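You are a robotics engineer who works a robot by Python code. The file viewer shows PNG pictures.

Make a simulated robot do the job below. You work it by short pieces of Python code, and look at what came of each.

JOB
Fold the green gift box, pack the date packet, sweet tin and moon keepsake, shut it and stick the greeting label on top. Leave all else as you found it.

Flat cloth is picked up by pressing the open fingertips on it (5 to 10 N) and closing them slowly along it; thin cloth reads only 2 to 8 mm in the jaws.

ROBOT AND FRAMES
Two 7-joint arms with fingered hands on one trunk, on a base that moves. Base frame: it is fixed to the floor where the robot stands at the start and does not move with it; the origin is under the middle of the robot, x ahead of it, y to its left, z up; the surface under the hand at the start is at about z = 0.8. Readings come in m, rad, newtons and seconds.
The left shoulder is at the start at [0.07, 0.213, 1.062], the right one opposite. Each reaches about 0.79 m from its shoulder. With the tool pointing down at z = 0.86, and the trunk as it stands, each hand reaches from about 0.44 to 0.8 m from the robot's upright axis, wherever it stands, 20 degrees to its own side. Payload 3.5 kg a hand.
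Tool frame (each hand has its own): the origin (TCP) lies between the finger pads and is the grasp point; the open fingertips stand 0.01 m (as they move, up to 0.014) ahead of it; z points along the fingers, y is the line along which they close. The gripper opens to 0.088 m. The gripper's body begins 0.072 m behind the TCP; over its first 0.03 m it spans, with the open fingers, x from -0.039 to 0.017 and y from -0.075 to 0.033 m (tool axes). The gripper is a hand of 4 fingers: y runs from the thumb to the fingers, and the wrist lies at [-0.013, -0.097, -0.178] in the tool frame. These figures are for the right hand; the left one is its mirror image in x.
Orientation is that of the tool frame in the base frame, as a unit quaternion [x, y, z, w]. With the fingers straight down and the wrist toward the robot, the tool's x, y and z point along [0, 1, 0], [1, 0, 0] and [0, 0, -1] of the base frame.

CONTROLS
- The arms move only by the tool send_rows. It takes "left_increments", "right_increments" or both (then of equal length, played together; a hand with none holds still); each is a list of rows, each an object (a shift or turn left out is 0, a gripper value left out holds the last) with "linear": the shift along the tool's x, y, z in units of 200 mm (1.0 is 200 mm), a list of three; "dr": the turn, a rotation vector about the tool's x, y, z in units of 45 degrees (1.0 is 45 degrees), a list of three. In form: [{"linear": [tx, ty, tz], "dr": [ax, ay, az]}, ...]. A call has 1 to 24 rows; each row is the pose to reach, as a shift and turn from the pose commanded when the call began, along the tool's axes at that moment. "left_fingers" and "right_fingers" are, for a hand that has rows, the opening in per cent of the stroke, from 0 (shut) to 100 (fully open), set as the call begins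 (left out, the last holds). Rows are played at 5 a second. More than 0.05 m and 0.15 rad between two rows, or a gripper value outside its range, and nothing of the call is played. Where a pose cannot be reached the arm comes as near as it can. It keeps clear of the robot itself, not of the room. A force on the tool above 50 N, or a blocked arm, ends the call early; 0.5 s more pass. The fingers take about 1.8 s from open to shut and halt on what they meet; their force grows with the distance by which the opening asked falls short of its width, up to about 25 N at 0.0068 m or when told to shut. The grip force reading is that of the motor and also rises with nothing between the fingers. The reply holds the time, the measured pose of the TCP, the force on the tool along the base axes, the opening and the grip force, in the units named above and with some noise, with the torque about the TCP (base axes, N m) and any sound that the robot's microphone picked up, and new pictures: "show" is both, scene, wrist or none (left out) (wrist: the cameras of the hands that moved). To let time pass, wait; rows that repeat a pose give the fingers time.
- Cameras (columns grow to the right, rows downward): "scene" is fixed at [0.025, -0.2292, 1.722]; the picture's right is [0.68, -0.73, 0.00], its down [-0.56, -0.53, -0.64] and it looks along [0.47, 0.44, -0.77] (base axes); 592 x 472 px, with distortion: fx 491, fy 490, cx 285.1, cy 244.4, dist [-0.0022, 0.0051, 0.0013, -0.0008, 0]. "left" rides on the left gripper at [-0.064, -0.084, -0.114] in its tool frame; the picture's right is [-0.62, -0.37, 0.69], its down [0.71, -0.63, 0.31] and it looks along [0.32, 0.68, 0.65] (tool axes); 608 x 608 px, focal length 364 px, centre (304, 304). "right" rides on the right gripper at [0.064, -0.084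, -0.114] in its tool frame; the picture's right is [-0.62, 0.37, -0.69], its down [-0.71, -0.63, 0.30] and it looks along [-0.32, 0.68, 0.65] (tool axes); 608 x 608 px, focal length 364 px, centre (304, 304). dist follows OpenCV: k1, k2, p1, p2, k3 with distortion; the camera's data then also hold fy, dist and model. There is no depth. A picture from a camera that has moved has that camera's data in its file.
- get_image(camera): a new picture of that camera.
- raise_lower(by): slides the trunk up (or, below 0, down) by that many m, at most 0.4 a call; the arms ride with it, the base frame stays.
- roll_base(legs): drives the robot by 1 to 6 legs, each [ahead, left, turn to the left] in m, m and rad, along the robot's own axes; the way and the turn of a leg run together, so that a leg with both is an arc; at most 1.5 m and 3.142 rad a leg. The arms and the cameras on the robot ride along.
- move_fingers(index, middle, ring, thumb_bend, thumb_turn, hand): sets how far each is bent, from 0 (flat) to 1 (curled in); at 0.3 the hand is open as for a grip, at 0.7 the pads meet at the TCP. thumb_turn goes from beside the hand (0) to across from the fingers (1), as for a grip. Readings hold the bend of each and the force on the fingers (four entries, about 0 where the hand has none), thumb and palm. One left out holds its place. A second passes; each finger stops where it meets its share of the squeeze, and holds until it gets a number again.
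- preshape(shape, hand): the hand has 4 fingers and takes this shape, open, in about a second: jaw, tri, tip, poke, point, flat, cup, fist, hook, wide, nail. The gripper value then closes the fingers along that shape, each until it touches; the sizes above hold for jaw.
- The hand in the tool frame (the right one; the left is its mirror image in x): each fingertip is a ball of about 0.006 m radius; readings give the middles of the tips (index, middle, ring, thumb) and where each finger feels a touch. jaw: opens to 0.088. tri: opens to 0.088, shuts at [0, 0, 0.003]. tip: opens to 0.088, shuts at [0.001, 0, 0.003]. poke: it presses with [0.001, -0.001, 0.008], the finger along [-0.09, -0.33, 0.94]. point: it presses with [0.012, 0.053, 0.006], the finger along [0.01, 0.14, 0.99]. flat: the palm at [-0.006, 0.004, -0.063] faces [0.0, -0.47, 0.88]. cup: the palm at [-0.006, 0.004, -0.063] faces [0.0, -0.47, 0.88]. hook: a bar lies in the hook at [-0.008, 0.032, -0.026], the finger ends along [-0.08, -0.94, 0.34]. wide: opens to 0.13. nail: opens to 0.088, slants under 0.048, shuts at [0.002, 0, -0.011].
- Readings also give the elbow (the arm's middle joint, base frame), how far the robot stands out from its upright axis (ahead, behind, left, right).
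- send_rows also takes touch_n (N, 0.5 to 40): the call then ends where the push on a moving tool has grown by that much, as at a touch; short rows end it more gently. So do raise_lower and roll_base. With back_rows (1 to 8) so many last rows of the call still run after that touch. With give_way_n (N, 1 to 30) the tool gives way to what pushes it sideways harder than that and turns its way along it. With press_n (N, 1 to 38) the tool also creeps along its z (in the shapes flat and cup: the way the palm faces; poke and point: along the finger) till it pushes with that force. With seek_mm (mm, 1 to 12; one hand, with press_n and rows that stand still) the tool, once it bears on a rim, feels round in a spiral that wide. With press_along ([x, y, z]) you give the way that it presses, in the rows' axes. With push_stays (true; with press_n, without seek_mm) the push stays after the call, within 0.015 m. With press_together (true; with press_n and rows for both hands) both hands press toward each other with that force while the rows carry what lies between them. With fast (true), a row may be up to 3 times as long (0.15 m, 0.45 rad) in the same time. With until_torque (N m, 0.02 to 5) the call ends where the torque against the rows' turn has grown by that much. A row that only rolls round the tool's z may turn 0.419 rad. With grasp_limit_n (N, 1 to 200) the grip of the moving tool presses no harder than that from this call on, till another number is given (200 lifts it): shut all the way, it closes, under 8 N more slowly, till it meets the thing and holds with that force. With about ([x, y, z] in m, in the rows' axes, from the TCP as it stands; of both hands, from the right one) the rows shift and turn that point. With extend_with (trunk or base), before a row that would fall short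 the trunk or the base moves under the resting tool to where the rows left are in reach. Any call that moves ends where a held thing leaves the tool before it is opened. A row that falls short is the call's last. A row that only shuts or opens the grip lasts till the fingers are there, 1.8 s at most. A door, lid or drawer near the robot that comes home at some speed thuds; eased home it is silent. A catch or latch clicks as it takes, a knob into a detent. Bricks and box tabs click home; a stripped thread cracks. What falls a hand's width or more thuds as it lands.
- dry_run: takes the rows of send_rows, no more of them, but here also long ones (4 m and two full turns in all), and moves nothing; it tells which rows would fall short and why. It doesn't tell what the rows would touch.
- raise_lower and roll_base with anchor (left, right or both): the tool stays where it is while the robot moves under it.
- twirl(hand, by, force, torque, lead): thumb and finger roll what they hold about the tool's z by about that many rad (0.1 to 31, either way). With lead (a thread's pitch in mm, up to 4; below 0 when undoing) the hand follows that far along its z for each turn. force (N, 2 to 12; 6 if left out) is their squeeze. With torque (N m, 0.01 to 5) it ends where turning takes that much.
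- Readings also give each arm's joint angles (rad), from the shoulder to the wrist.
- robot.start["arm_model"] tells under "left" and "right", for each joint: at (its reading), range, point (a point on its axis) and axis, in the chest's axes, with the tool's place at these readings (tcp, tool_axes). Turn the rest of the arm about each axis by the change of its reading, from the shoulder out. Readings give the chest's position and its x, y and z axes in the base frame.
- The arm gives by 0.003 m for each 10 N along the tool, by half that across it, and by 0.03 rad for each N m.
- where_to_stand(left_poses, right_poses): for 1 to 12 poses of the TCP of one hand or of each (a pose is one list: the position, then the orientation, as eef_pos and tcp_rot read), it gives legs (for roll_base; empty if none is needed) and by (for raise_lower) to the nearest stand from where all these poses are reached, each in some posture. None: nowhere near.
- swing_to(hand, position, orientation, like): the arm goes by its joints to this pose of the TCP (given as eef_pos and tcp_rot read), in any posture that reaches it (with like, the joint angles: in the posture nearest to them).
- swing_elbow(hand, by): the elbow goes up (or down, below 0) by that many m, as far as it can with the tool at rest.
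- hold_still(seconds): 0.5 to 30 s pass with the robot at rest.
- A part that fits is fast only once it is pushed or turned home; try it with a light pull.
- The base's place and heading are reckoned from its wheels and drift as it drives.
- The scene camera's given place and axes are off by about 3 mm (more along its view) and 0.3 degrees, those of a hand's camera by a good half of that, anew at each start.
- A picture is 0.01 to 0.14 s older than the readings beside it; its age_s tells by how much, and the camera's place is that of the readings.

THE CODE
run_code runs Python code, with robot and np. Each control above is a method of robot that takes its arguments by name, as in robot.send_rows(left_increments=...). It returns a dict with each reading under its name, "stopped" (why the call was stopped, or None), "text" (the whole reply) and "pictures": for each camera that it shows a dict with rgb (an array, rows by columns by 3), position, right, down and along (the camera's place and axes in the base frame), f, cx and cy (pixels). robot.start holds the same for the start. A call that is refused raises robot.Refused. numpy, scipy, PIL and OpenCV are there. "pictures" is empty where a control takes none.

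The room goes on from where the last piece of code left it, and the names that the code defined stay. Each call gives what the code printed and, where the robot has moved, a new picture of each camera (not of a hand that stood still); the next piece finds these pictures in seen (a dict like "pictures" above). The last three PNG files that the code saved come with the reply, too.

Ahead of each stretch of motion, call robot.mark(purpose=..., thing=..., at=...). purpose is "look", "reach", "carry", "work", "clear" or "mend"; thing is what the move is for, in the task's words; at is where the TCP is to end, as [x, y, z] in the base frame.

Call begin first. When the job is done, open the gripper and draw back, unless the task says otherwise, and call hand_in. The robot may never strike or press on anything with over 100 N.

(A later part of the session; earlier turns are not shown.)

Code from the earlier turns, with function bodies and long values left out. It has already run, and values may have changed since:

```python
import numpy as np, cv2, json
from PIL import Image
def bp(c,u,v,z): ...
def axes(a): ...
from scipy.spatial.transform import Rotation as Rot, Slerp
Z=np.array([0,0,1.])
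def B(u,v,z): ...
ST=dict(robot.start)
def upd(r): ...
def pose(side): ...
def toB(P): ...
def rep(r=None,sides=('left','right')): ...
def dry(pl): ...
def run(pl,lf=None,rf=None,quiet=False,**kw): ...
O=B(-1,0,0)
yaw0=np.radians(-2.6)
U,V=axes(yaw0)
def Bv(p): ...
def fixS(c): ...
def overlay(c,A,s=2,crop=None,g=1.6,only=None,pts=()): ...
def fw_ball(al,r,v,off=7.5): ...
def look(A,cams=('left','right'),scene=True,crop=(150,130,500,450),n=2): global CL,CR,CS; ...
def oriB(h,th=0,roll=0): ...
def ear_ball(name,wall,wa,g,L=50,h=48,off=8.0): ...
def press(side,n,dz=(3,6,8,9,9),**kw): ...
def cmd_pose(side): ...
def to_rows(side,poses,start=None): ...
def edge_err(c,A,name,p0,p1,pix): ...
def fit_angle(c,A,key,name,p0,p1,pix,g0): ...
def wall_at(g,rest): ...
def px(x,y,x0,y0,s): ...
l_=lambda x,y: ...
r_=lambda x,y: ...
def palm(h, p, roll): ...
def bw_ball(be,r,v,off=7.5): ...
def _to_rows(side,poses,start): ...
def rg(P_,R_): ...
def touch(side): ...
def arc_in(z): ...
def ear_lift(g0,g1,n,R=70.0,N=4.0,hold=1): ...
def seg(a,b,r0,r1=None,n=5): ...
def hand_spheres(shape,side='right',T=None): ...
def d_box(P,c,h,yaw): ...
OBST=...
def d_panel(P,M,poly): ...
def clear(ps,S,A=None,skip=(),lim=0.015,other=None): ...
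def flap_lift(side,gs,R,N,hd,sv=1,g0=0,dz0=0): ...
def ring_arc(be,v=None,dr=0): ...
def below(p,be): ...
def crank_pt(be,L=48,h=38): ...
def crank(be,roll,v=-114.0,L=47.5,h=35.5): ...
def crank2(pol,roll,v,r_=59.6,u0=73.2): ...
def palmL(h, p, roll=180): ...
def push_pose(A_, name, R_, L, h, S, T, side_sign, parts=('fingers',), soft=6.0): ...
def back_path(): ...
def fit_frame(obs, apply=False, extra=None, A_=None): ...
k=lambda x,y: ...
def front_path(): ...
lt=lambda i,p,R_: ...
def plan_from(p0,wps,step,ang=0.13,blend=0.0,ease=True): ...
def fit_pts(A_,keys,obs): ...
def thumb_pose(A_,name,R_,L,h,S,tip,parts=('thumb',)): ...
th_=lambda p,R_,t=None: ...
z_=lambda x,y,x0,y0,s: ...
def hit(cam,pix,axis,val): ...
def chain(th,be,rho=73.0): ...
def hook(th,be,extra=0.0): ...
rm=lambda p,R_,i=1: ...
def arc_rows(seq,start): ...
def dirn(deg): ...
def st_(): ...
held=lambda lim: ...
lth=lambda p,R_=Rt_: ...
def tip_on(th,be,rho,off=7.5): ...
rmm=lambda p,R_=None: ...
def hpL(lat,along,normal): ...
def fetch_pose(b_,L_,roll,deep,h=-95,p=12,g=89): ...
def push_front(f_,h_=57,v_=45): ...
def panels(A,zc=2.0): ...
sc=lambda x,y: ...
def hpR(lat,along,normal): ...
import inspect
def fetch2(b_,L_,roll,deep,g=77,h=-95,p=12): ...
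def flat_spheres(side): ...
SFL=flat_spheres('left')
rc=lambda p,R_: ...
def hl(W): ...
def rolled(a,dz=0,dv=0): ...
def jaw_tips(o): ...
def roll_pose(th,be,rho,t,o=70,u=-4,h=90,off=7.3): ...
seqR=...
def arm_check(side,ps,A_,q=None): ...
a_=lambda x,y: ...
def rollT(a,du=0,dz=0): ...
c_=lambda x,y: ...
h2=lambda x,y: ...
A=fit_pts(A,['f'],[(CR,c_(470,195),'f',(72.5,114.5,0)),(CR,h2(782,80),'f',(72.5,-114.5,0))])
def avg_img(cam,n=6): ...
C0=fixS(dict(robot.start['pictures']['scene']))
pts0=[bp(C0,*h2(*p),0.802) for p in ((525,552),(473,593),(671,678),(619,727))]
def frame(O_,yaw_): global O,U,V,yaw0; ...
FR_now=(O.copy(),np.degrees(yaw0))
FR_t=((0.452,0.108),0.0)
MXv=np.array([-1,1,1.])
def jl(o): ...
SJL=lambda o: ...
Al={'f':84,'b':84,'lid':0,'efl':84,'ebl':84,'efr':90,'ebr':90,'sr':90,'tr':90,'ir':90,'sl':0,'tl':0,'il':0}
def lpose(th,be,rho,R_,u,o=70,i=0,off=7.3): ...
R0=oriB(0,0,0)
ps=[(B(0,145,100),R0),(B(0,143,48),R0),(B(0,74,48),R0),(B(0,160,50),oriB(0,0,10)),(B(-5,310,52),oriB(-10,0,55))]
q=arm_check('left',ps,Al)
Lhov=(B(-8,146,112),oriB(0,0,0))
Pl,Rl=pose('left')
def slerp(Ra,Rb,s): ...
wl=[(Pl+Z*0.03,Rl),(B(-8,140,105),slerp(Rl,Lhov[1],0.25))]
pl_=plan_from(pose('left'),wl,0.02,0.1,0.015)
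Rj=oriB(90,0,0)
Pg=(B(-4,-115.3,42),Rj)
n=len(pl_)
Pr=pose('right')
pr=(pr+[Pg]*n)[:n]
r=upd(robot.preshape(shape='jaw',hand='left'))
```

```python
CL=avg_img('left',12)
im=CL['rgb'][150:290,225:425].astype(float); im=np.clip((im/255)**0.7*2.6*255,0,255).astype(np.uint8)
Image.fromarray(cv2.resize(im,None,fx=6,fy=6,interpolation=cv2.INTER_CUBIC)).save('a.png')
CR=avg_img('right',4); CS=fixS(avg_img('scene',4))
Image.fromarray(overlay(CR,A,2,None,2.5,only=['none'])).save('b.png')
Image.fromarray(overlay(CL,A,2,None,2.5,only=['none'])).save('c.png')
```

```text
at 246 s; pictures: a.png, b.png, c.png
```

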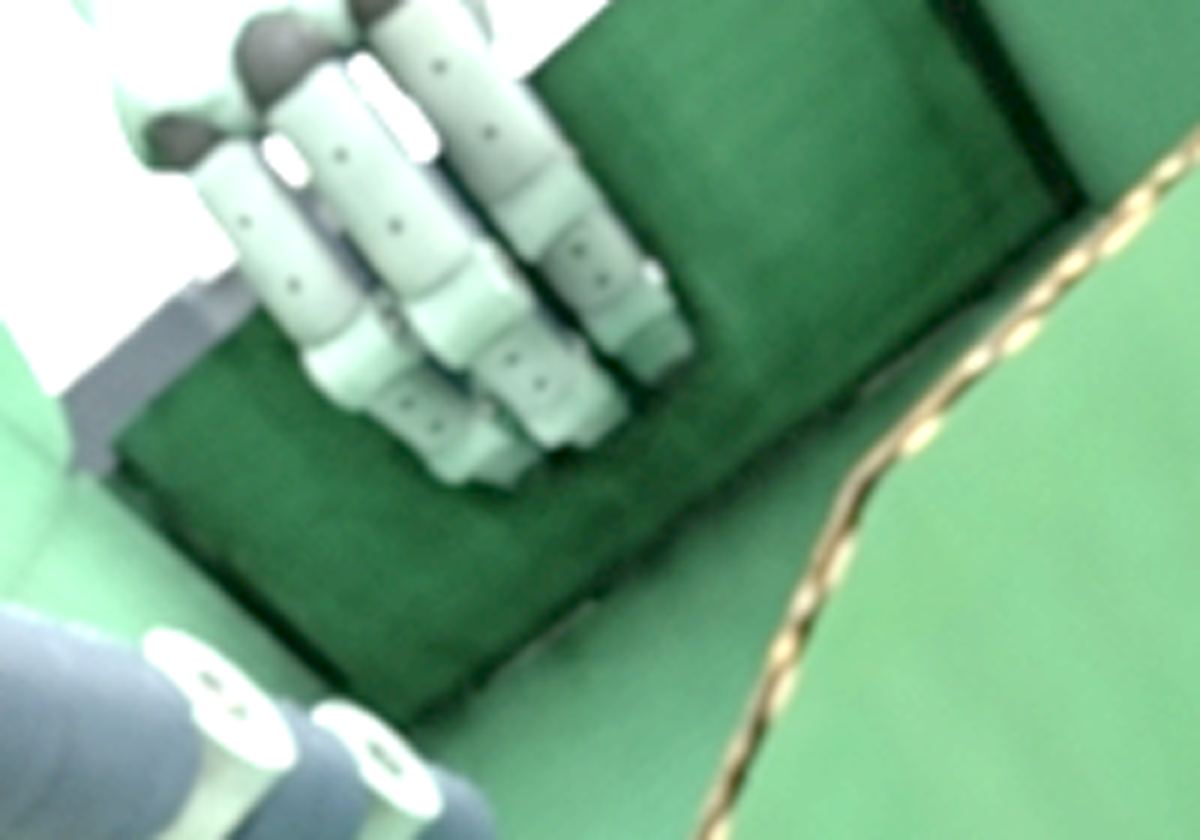

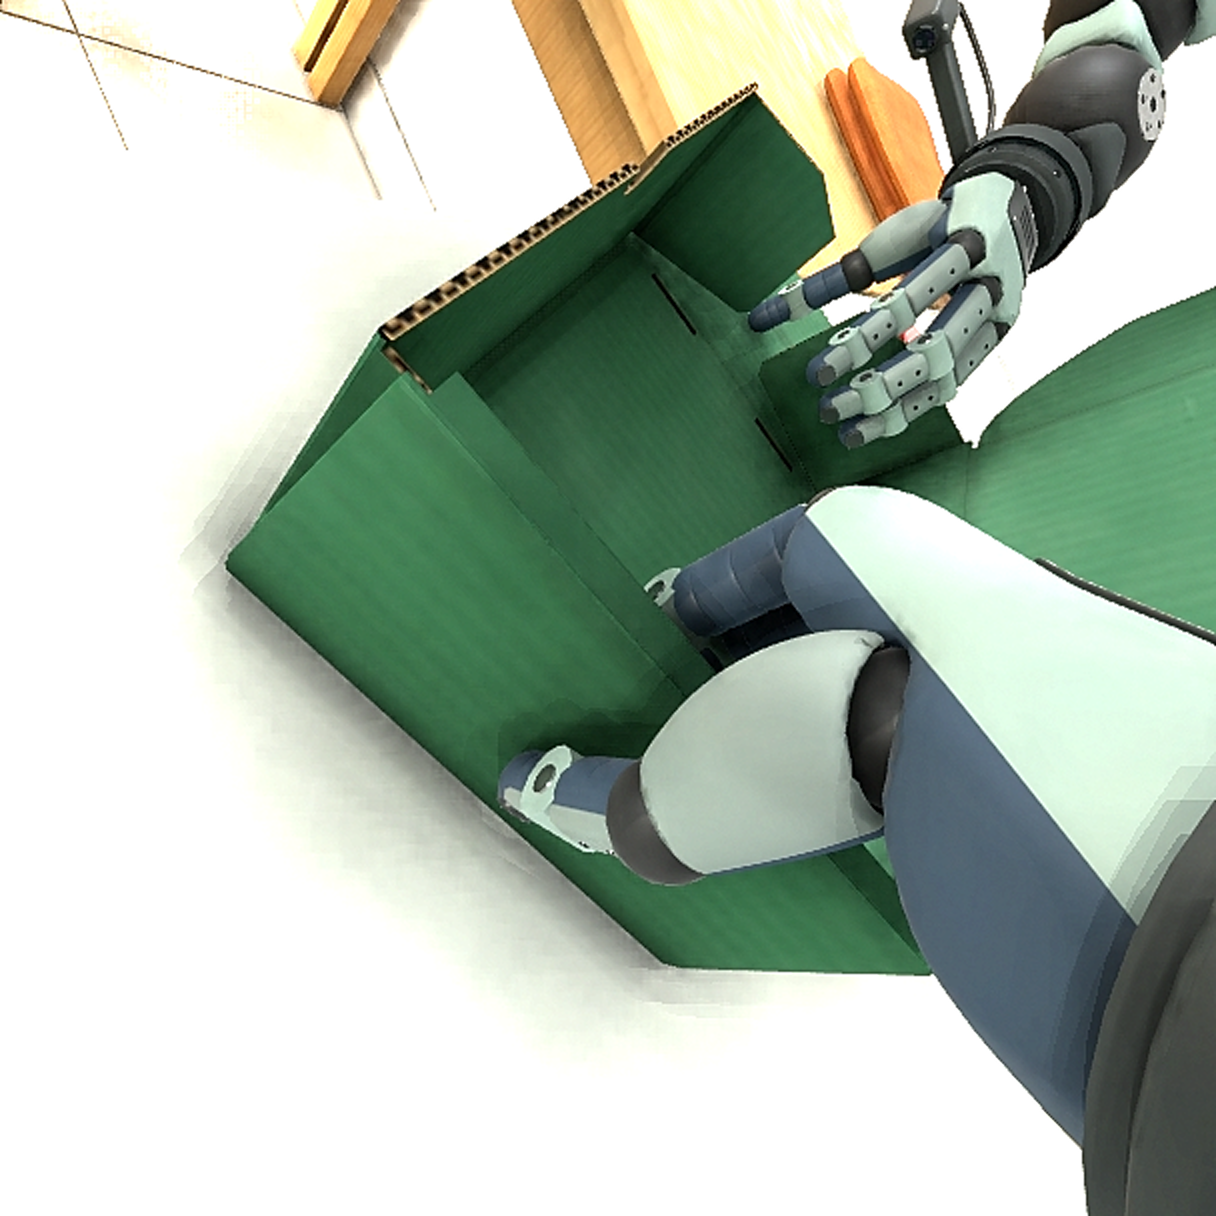

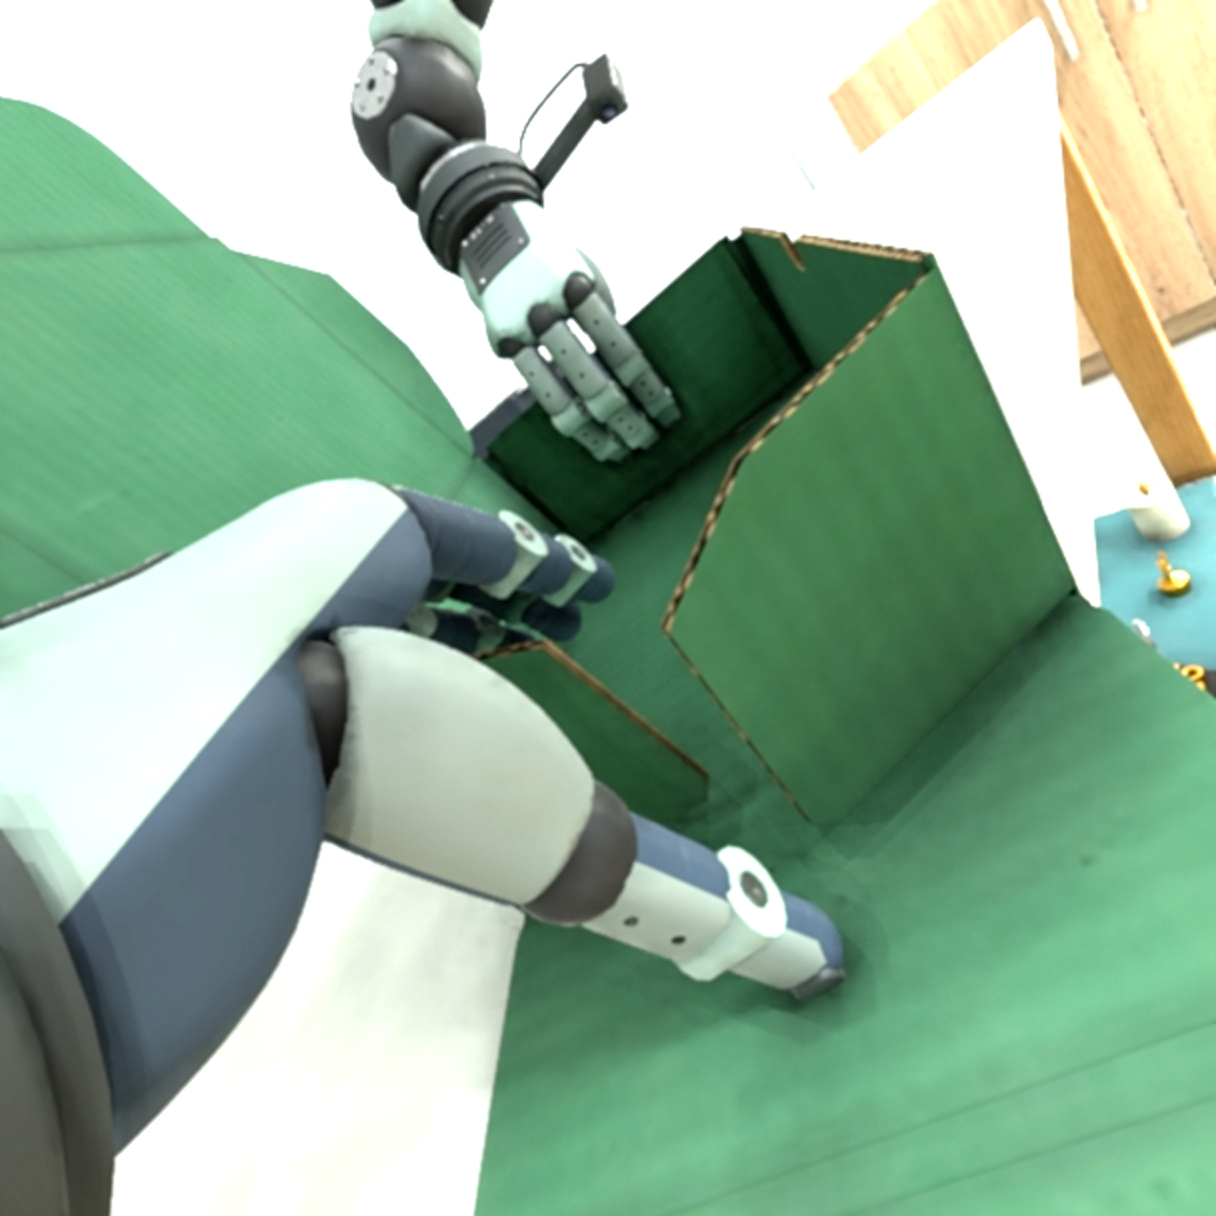

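```python
obs=[(CR,h2(228,567),(-75,-119,1.5)),(CR,h2(665,963),(75,-119,1.5)),(CR,h2(655,273),(-54,112.2,2.5)),(CR,h2(694,332),(-24,112.2,2.5)),(CR,h2(757,419),(24,112.2,2.5)),(CR,h2(791,470),(54,112.2,2.5)),(CL,h2(1076,594),(-75,116,2.5)),(CL,h2(525,912),(75,116,2.5))]
fit_frame(obs,apply=True)
A=fit_pts(A,['f','efl'],[(CR,h2(385,332),'f',(72.5,114.5,0)),(CR,h2(755,88),'f',(72.5,-114.5,0)),(CL,h2(665,628),'efl',(69.5,54,0)),(CL,h2(737,458),'efl',(46,66,0)),(CL,h2(810,820),'efl',(69.5,6,0))])
A=fit_pts(A,['b','ebl'],[(CL,h2(545,645),'ebl',(69.5,-54,0)),(CL,h2(708,775),'ebl',(69.5,-6,0)),(CR,h2(972,447),'b',(72.5,114.5,0))])
print(touch('right'), np.round(toB(pose('right')[0]),1), np.round(toB(cmd_pose('right')[0]),1))
FR_now=(O.copy(),np.degrees(yaw0))
Pl,Rl=pose('left'); Pr,Rr0=cmd_pose('right')
# rigid move of the box, carried by the right hand
def box_move(s,P_,R_,F0,F1,lift=0):
    y0=np.radians(F0[1]); y1=np.radians(F1[1]); Rm=Rot.from_euler('z',(y1-y0)*s).as_matrix()
    O0=np.array([*F0[0][:2],0.8]); O1=np.array([*F1[0][:2],0.8]); return (O0+(O1-O0)*s+Rm@(P_-O0)+Z*lift,Rm@R_)
wl=[(Pl+Z*0.055+V*0.005,Rl),(B(-10,140,118),slerp(Rl,Lhov[1],0.3)),Lhov]
pl_=plan_from(pose('left'),wl,0.025,0.13,0.02); n=len(pl_)
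ss=np.clip((np.arange(n)+1-3)/(n-3),0,1); ss=ss*ss*(3-2*ss)
pr=[box_move(s,Pr,Rr0,FR_now,FR_t) for s in ss]
for p,s in zip(pl_,ss):
    Oa=np.array(FR_now[0][:2])*(1-s)+np.array(FR_t[0])*s; frame(Oa,FR_now[1]*(1-s)); print(round(s,2),np.round(toB(p[0])),clear([p],SJL(90),A,lim=0.02))
frame(*FR_now); print(dry({'left':pl_,'right':pr})[:200])
```

```text
du,dv,dyaw [-3.65 -4.83  0.72] res mm [[-0.3, -0.5], [0.8, 0.1], [-0.0, 0.7], [1.0, 0.4], [0.1, -0.0], [0.7, -0.7], [0.9, -2.4], [-0.6, -0.5]]
O [0.4282 0.135  0.8   ] yaw 23.90014000324675
{'f': np.float64(85.1), 'efl': np.float64(62.7)} [[1.3, 0.7], [1.6, -1.3], [0.8, -1.3], [0.2, 0.6], [1.1, -1.7]]
{'b': np.float64(84.1), 'ebl': np.float64(81.8)} [[-0.9, -0.6], [0.0, 0.3], [0.2, -1.4]]
[[-7.7, -112.1, 28.3], [6.0, -110.8, 28.7], [19.8, -110.8, 32.4], [-3.2, -120.7, 29.0]] [  -3.1 -113.6   32.8] [  -3.1 -113.6   32.8]
0.0 [ 11. 124.  45.] {'thumb/efl': (18, 0), 'thumb/sl': (15, 0)}
0.0 [ 11. 126.  69.] {}
0.0 [  7. 130.  92.] {}
0.03 [ -3. 136. 104.] {}
0.13 [-16. 142. 115.] {}
0.26 [-19. 143. 117.] {}
0.42 [-18. 142. 116.] {}
0.58 [-19. 143. 115.] {}
0.74 [-18. 144. 114.] {}
0.87 [-16. 145. 113.] {}
0.97 [-11. 146. 112.] {}
1.0 [ -8. 146. 112.] {}
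every row is in reach
left fingertips at the last pose, as now bent (base frame): [[0.492, 0.248, 0.911], [0.493, 0.263, 0.91], [0.493, 0.277, 0.913], [0.395, 0.25, 0.91]]
right fingertips at the last
at 246 s; pictures: scene
```

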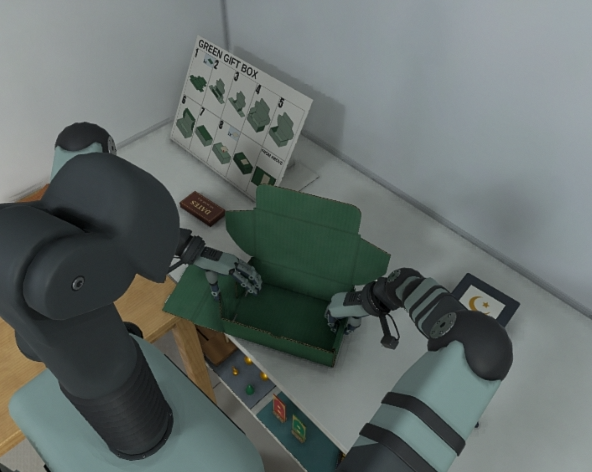

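```python
robot.mark(purpose='carry',thing='green gift box',at=pr[-1][0].tolist())
r=run({'left':pl_,'right':pr},lf=82,rf=0)
if not r['stopped']: frame(*FR_t)
print(touch('right'),ST['right_fingertips'],ST['right_gripper_force'],ST['left_fingertips'])
look(A,('left','right'))
```

```text
t=248.7 stopped: None
   | left joints allow a turn about the tool's z of: [3.491, -0.175]
   | right joints allow a turn about the tool's z of: [2.443, -1.745]
  left B [ 61.4 102.2 112.3] ang [0.3 0.1 0.4] F [-0.5, 0.6, -0.3] open 0.071 ff [0.0, 0.0, 0.0, 0.0, 0.0, 0.0] q [ 2.51 -0.11 -0.37  2.34 -0.41  0.42 -0.18]
  right B [ -37.2 -139.3   34.6] ang [89.4 -0.   0.6] F [0.3, 0.7, -0.3] open 0.0024 ff [14.5, 5.5, 3.1, 0.0, 23.3, 0.1] q [ 2.    0.2   0.52  1.74 -0.1  -0.29 -1.48]
[[-6.8, -111.4, 31.6], [8.7, -112.4, 31.8], [21.9, -113.3, 34.7], [-1.1, -121.0, 32.4]] [[0.0044, 0.0072, 0.0023], [-0.0095, 0.0073, 0.0031], [-0.023, 0.0057, 0.0001], [-0.0004, -0.0086, 0.0016]] 24.0 [[-0.0052, 0.042, 0.003], [0.0093, 0.0421, 0.0032], [0.0227, 0.0422, 0.0], [0.0005, -0.0435, 0.0027]]
at 249 s; pictures: scene, right, left, a.png, b.png, c.png
```

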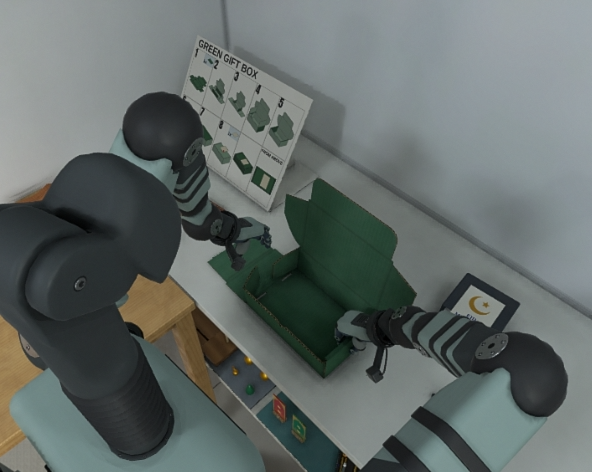

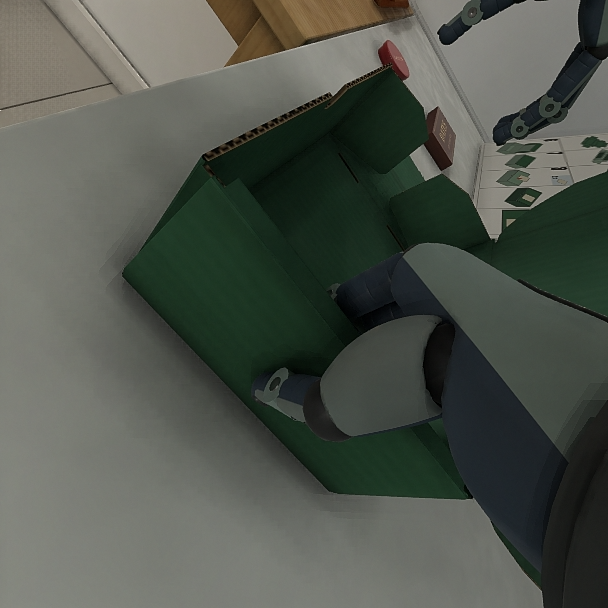

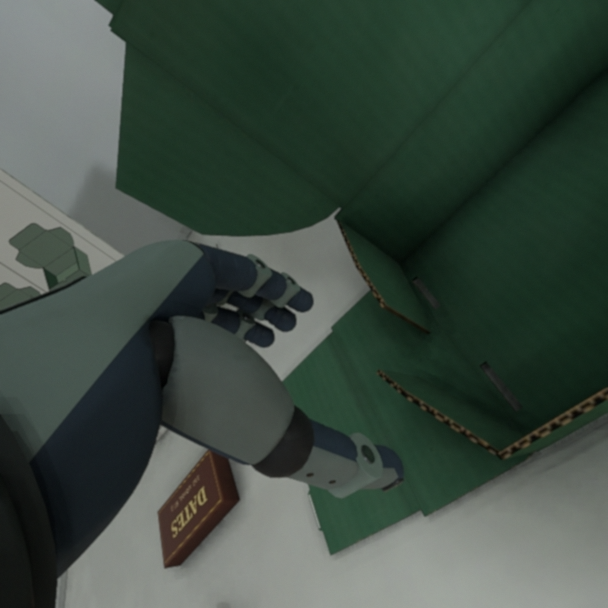

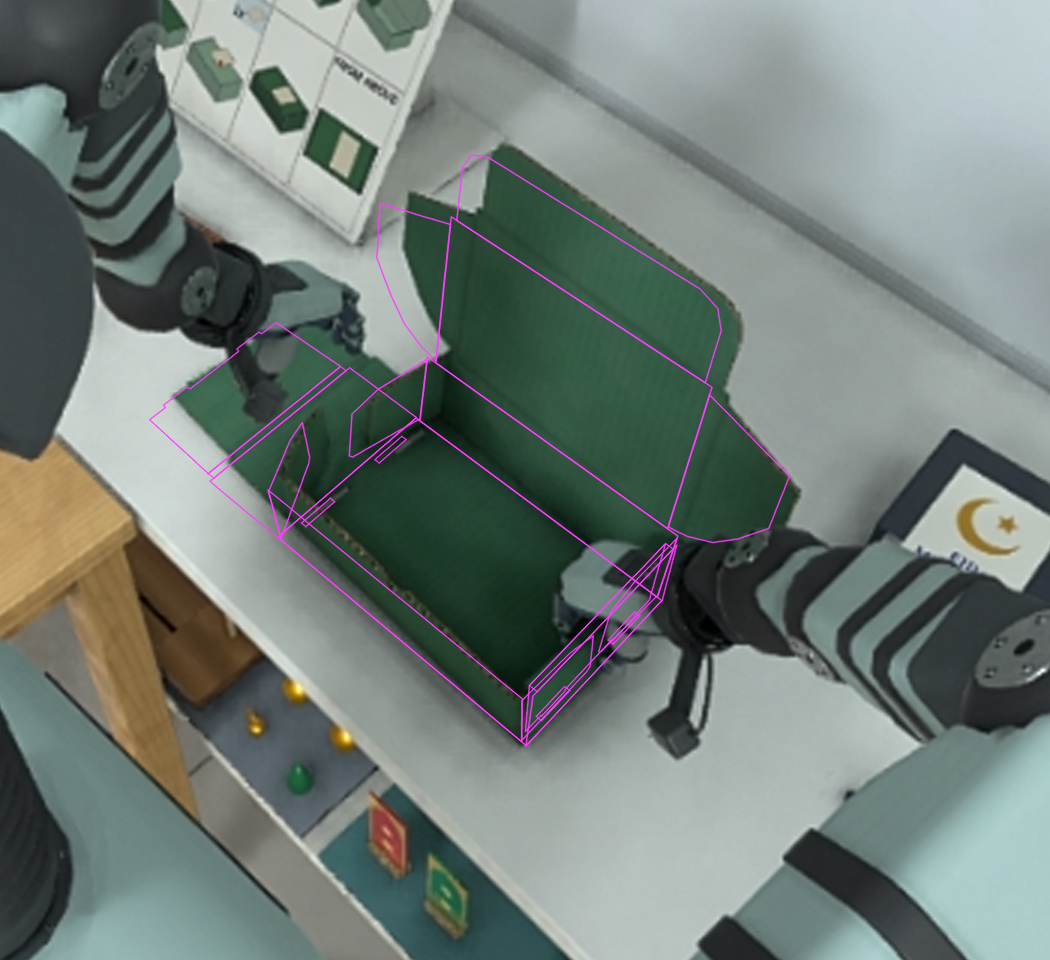

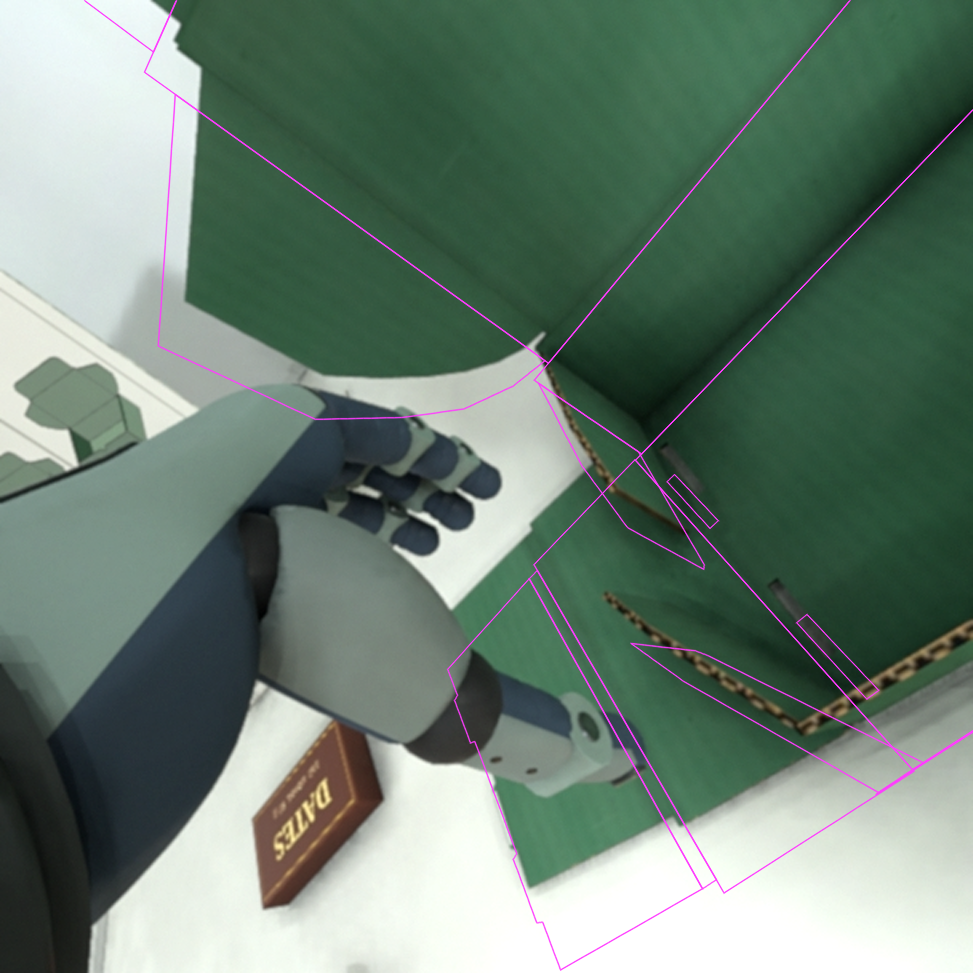

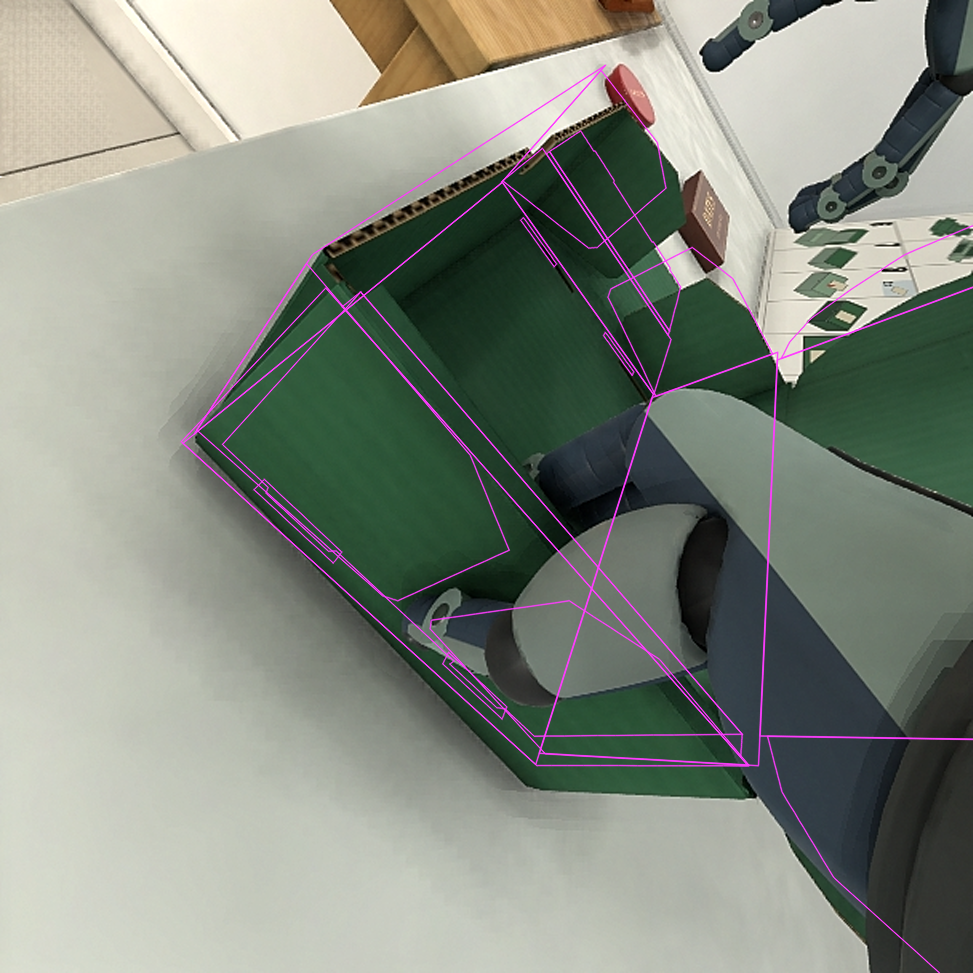

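```python
obs=[(CR,k(196,437),(-75,-119,1.5)),(CR,k(530,786),(75,-119,1.5)),(CL,k(663,446),(54,112.2,2.5)),(CL,k(773,581),(-24,112.2,2.5)),(CL,k(680,826),(-75,191.5,2)),(CL,k(530,887),(-68,268.8,2)),(CL,k(531,523),(75,191.5,2)),(CS,sc(172,400),(-68,268.8,2)),(CS,sc(526,745),(-75.5,-119,1))]
fit_frame(obs,apply=True)
A=fit_pts(A,['f','efl'],[(CR,k(326,250),'f',(72.5,114.5,0)),(CR,k(626,107),'f',(72.5,-114.5,0)),(CL,k(803,730),'f',(72.5,-114.5,0)),(CL,k(606,595),'efl',(69.5,54,0))])
A=fit_pts(A,['b','ebl','lid'],[(CL,k(612,490),'ebl',(69.5,-54,0)),(CL,k(684,531),'ebl',(69.5,-6,0)),(CR,k(790,388),'b',(72.5,114.5,0)),(CL,k(185,300),'dl',(64,-116,0)),(CS,sc(409,193),'dl',(64,-116,0)),(CS,sc(800,491),'dr',(64,116,0))])
look(A,('left','right'))
```

```text
du,dv,dyaw [ 8.89 -2.76 -3.85] res mm [[-2.1, 1.2], [-1.1, 1.1], [-1.0, -0.5], [-0.4, -0.3], [0.6, 0.3], [0.2, 2.1], [-1.8, 0.8], [2.1, -0.8], [-1.8, -0.4]]
O [0.4609 0.1052 0.8   ] yaw -3.853568042192591
{'f': np.float64(85.3), 'efl': np.float64(62.2)} [[-0.1, 1.6], [-0.2, -2.7], [0.4, -1.6], [-0.3, -0.1]]
{'b': np.float64(84.0), 'ebl': np.float64(81.9), 'lid': np.float64(1.3)} [[-0.8, -1.3], [-0.1, 0.1], [-0.3, -1.9], [-3.3, -1.6], [-0.1, 1.7], [-1.1, -2.1]]
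at 249 s; pictures: a.png, b.png, c.png
```

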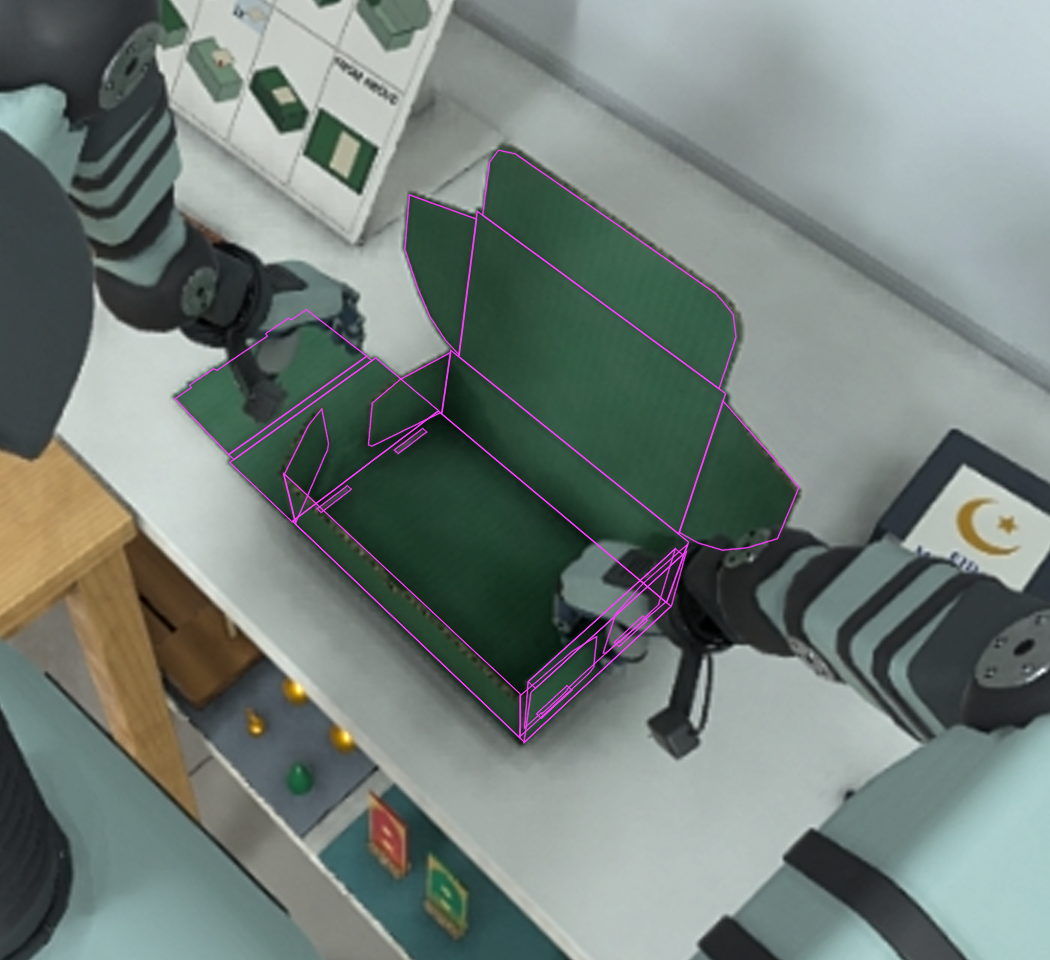

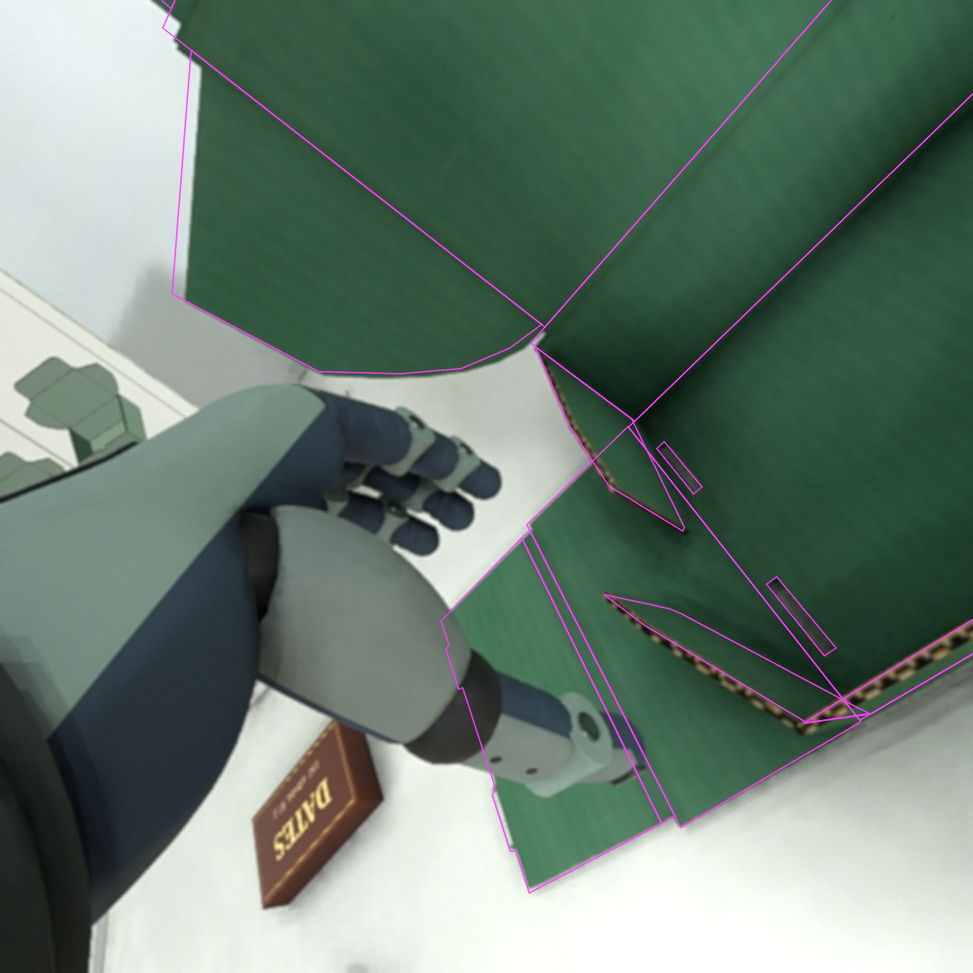

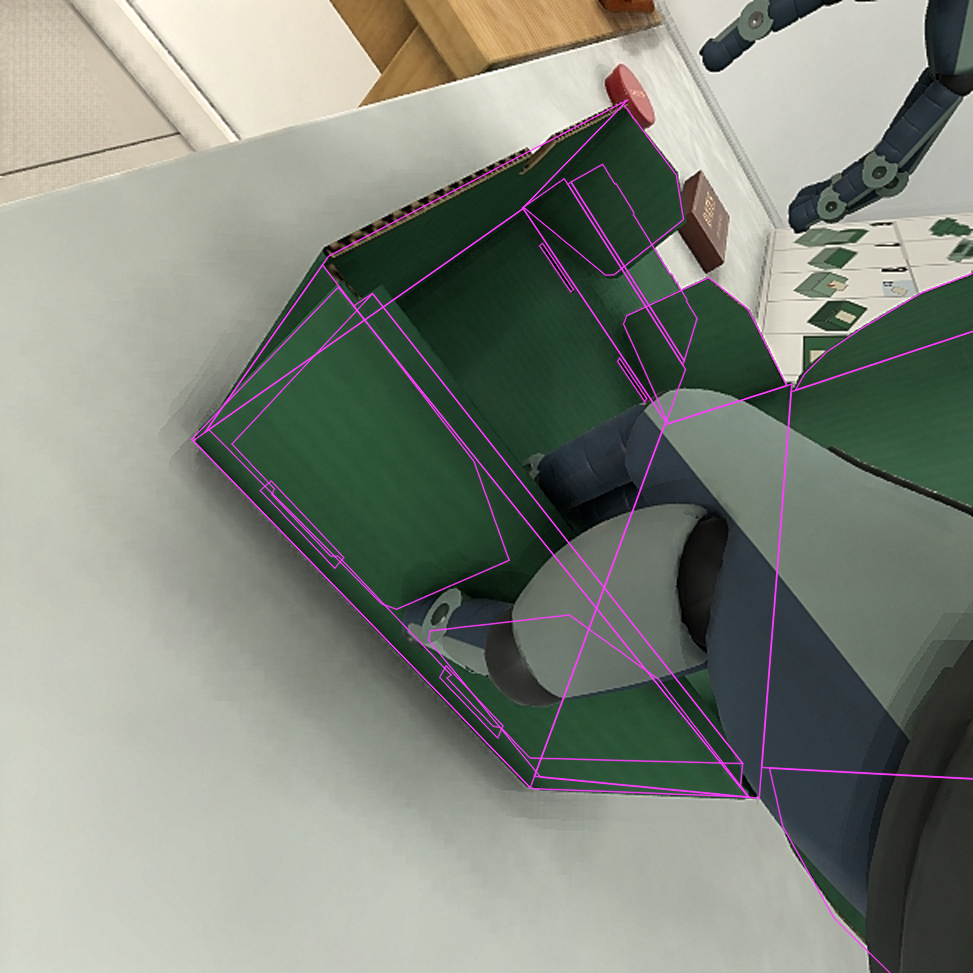

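```python
D=np.array([bp(C0,*h2(*p),0.82) for p in ((393,383),(452,419),(420,444),(360,408))]); print(np.round(D,3))
Tn=bp(C0,*h2(345,477),0.82); print(Tn)
OBST['dates']=(np.r_[D.mean(0)[:2],0.81],np.array([0.032,0.058,0.012]),0.0); OBST['tin']=(np.r_[Tn[:2],0.81],np.array([0.032,0.032,0.012]),0.0)
R0=oriB(0,0,0); Ra=oriB(-20,10,58)
li=lambda p,R_,o=70:(B(*p)-R_@jl(o)[0]/1000,R_)
w_in=[(B(0,153,85),R0),(B(0,152,48),R0)]; w_sw=[(B(0,73.5,48),R0)]
w_out=[(B(0,150,50),R0),(B(-15,215,60),oriB(-8,3,22)),li((-9,300,52),oriB(-18,9,54)),li((-9,298,47),Ra)]
p_in=plan_from(pose('left'),w_in,0.025,0.13,0.008); print(clear(p_in,SJL(82),A))
p_out=plan_from(w_sw[0],w_out,0.03,0.13,0.02); print(clear(p_out[3:],SJL(82),{**A,'efl':84,'ebl':86}))
Al={**A,'efl':84,'ebl':86}
Rend=oriB(-90,24,0)
seqL=[(22,14,50,0.0),(32,21,49,0.12),(45,23,48,0.35),(60,25,47,0.62),(75,29,46,0.85),(90,38,46,1.0)]
WL=[]
for th_l,be,rho,s in seqL:
    P=lpose(th_l,be,rho,slerp(Ra,Rend,s),-9); WL.append(P)
    print((th_l,be),np.round(toB(P[0])),[np.round(toB(P[0]+P[1]@t/1000)).tolist() for t in jl(70)[[0,2,3]]],clear([P],SJL(70),{**Al,'sl':th_l,'tl':be/2,'il':be/2}))
q=arm_check('left',p_in[-1:]+w_sw+p_out[-1:]+WL+[lpose(*s[:3],oriB(-90,s[3],0),-9) for s in seqR[4:]],Al)
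```

```text
[[0.539 0.567 0.82 ]
 [0.548 0.462 0.82 ]
 [0.492 0.46  0.82 ]
 [0.481 0.563 0.82 ]]
[0.3942 0.4851 0.82  ]
{'thumb/efl': (7, 4)}
{}
(22, 14) [-43. 249.  50.] [[-9.0, 236.0, 56.0], [-3.0, 253.0, 34.0], [-79.0, 254.0, 45.0]] {'fingers/il': (-1, 0)}
(32, 21) [-40. 237.  70.] [[-9.0, 220.0, 80.0], [2.0, 237.0, 59.0], [-75.0, 247.0, 62.0]] {'fingers/il': (-1, 0)}
(45, 23) [-33. 222.  87.] [[-9.0, 198.0, 101.0], [9.0, 213.0, 85.0], [-62.0, 241.0, 73.0]] {'fingers/il': (0, 0)}
(60, 25) [-22. 199. 102.] [[-9.0, 168.0, 117.0], [16.0, 179.0, 109.0], [-40.0, 225.0, 84.0]] {'fingers/il': (0, 0)}
(75, 29) [-11. 167. 111.] [[-9.0, 133.0, 125.0], [19.0, 138.0, 124.0], [-18.0, 198.0, 93.0]] {'fingers/il': (0, 0)}
(90, 38) [ -4. 128. 110.] [[-9.0, 94.0, 122.0], [19.0, 94.0, 125.0], [-4.0, 161.0, 93.0]] {'fingers/il': (0, 0)}
[ -0. 152.  48.] q [ 2.24 -0.02 -0.35  2.14 -0.45  0.5  -0.26] err 0.0000 0.000 elbow [-148.  100.  504.] wrist [-97. 165. 226.] dl 153
[ 0. 74. 48.] q [ 2.28 -0.26 -0.15  2.19 -0.24  0.55  0.07] err 0.0000 0.000 elbow [-156.   25.  507.] wrist [-97.  86. 226.] lid 153
[-43. 310.  41.] q [ 1.04  1.24  1.22  0.91 -0.64 -1.25 -0.49] err 0.0000 0.000 elbow [-313.  357.  270.] wrist [-113.  486.  114.] dl 324
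[-43. 249.  50.] q [ 1.38  1.36  0.97  1.35 -0.27 -1.   -0.8 ] err 0.0000 0.000 elbow [-334.  369.  309.] wrist [-113.  424.  123.] dl 274
[-40. 237.  70.] q [ 1.52  1.36  0.91  1.39 -0.18 -1.04 -0.97] err 0.0000 0.000 elbow [-331.  369.  319.] wrist [-99. 416. 145.] dl 257
[-33. 222.  87.] q [ 1.68  1.28  0.79  1.37 -0.16 -1.13 -1.22] err 0.0000 0.000 elbow [-309.  364.  332.] wrist [-68. 405. 168.] dl 231
[-22. 199. 102.] q [ 1.85  1.16  0.62  1.38 -0.2  -1.19 -1.49] err 0.0000 0.000 elbow [-279.  353.  355.] wrist [-32. 378. 197.] dl 192
[-11. 167. 111.] q [ 1.97  1.03  0.49  1.43 -0.24 -1.17 -1.72] err 0.0000 0.000 elbow [-252.  337.  382.] wrist [ -5. 336. 222.] dl 149
[ -4. 128. 110.] q [ 2.03  0.92  0.43  1.51 -0.26 -1.09 -1.87] err 0.0000 0.000 elbow [-230.  319.  401.] wrist [  9. 289. 233.] dl 109
[ -4. 111. 101.] q [ 2.11  0.83  0.36  1.6  -0.18 -0.95 -1.9 ] err 0.0000 0.000 elbow [-218.  303.  424.] wrist [  9. 255. 243.] dl 93
[ -4. 104.  89.] q [ 2.13  0.76  0.33  1.64 -0.14 -0.86 -1.91] err 0.0000 0.000 elbow [-208.  291.  434.] wrist [  9. 236. 242.] dl 87
[ -4. 103.  75.] q [ 2.13  0.71  0.31  1.66 -0.11 -0.8  -1.92] err 0.0000 0.000 elbow [-199.  280.  439.] wrist [  9. 223. 237.] dl 83
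[ -4. 105.  61.] q [ 2.12  0.67  0.29  1.66 -0.08 -0.75 -1.93] err 0.0000 0.000 elbow [-191.  271.  442.] wrist [  9. 214. 232.] dl 82
[ -4. 111.  52.] q [ 2.11  0.65  0.28  1.66 -0.07 -0.73 -1.94] err 0.0000 0.000 elbow [-187.  267.  441.] wrist [  9. 214. 226.] dl 81
at 249 s; pictures: none, as the robot has not moved
```

```python
Pr,Rr0=cmd_pose('right'); Rhold=(Pr-Z*0.0065,Rr0)
p_sw=plan_from(w_in[-1],w_sw,0.014,0.13); p_bk=plan_from(w_sw[0],w_out[:1],0.022,0.13,ease=False)
pl_=p_in+p_sw+[p_sw[-1]]+p_bk
pr=[(Pr-Z*0.0065*min(1,(i+1)/3),Rr0) for i in range(len(pl_))]
robot.mark(purpose='work',thing='green gift box left ears',at=w_sw[0][0].tolist())
r=run({'left':pl_,'right':pr})
if not r['stopped']:
    p2=plan_from(w_out[0],w_out[1:],0.035,0.14,0.02)
    robot.mark(purpose='reach',thing='green gift box left side wall',at=p2[-1][0].tolist())
    r=run({'left':p2},lf=70); rep(None,('right',))
look(Al,('left','right'))
```

```text
t=252.6 stopped: None
   | left joints allow a turn about the tool's z of: [3.665, -4.189]
   | right joints allow a turn about the tool's z of: [2.443, -1.92]
   | heard: click, click
  left B [ -0.9 149.3  49.4] ang [-3.9  0.2  0.1] F [-0.3, 0.2, 0.4] open 0.0717 ff [0.0, 0.0, 0.1, 0.0, 0.1, 0.0] q [ 2.29  0.08 -0.25  2.16 -0.32  0.49 -0.31]
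  right B [  -4.5 -113.3   32.8] ang [89.4  0.1  0.5] F [-2.6, -1.1, 11.2] open 0.0021 ff [14.7, 6.3, 3.4, 0.0, 25.5, 0.1] q [ 2.    0.2   0.52  1.74 -0.1  -0.29 -1.48]
t=255.8 stopped: None
   | left joints allow a turn about the tool's z of: [0.0, 0.0]
  left B [-40.7 310.   42.7] ang [-23.9   5.4 -57.9] F [0.8, -0.2, 0.2] open 0.0612 ff [0.0, 0.0, 0.0, 0.0, 0.0, 0.0] q [ 1.    1.17  1.18  0.79 -0.96 -1.25 -0.22]
  right B [  -4.3 -113.1   32.6] ang [89.3 -0.   0.5] F [-2.8, -2.8, 9.5] open 0.003 ff [15.8, 4.4, 3.3, 0.0, 25.8, 0.0] q [ 2.    0.2   0.52  1.73 -0.1  -0.29 -1.48]
at 256 s; pictures: scene, left, a.png, b.png, c.png
```

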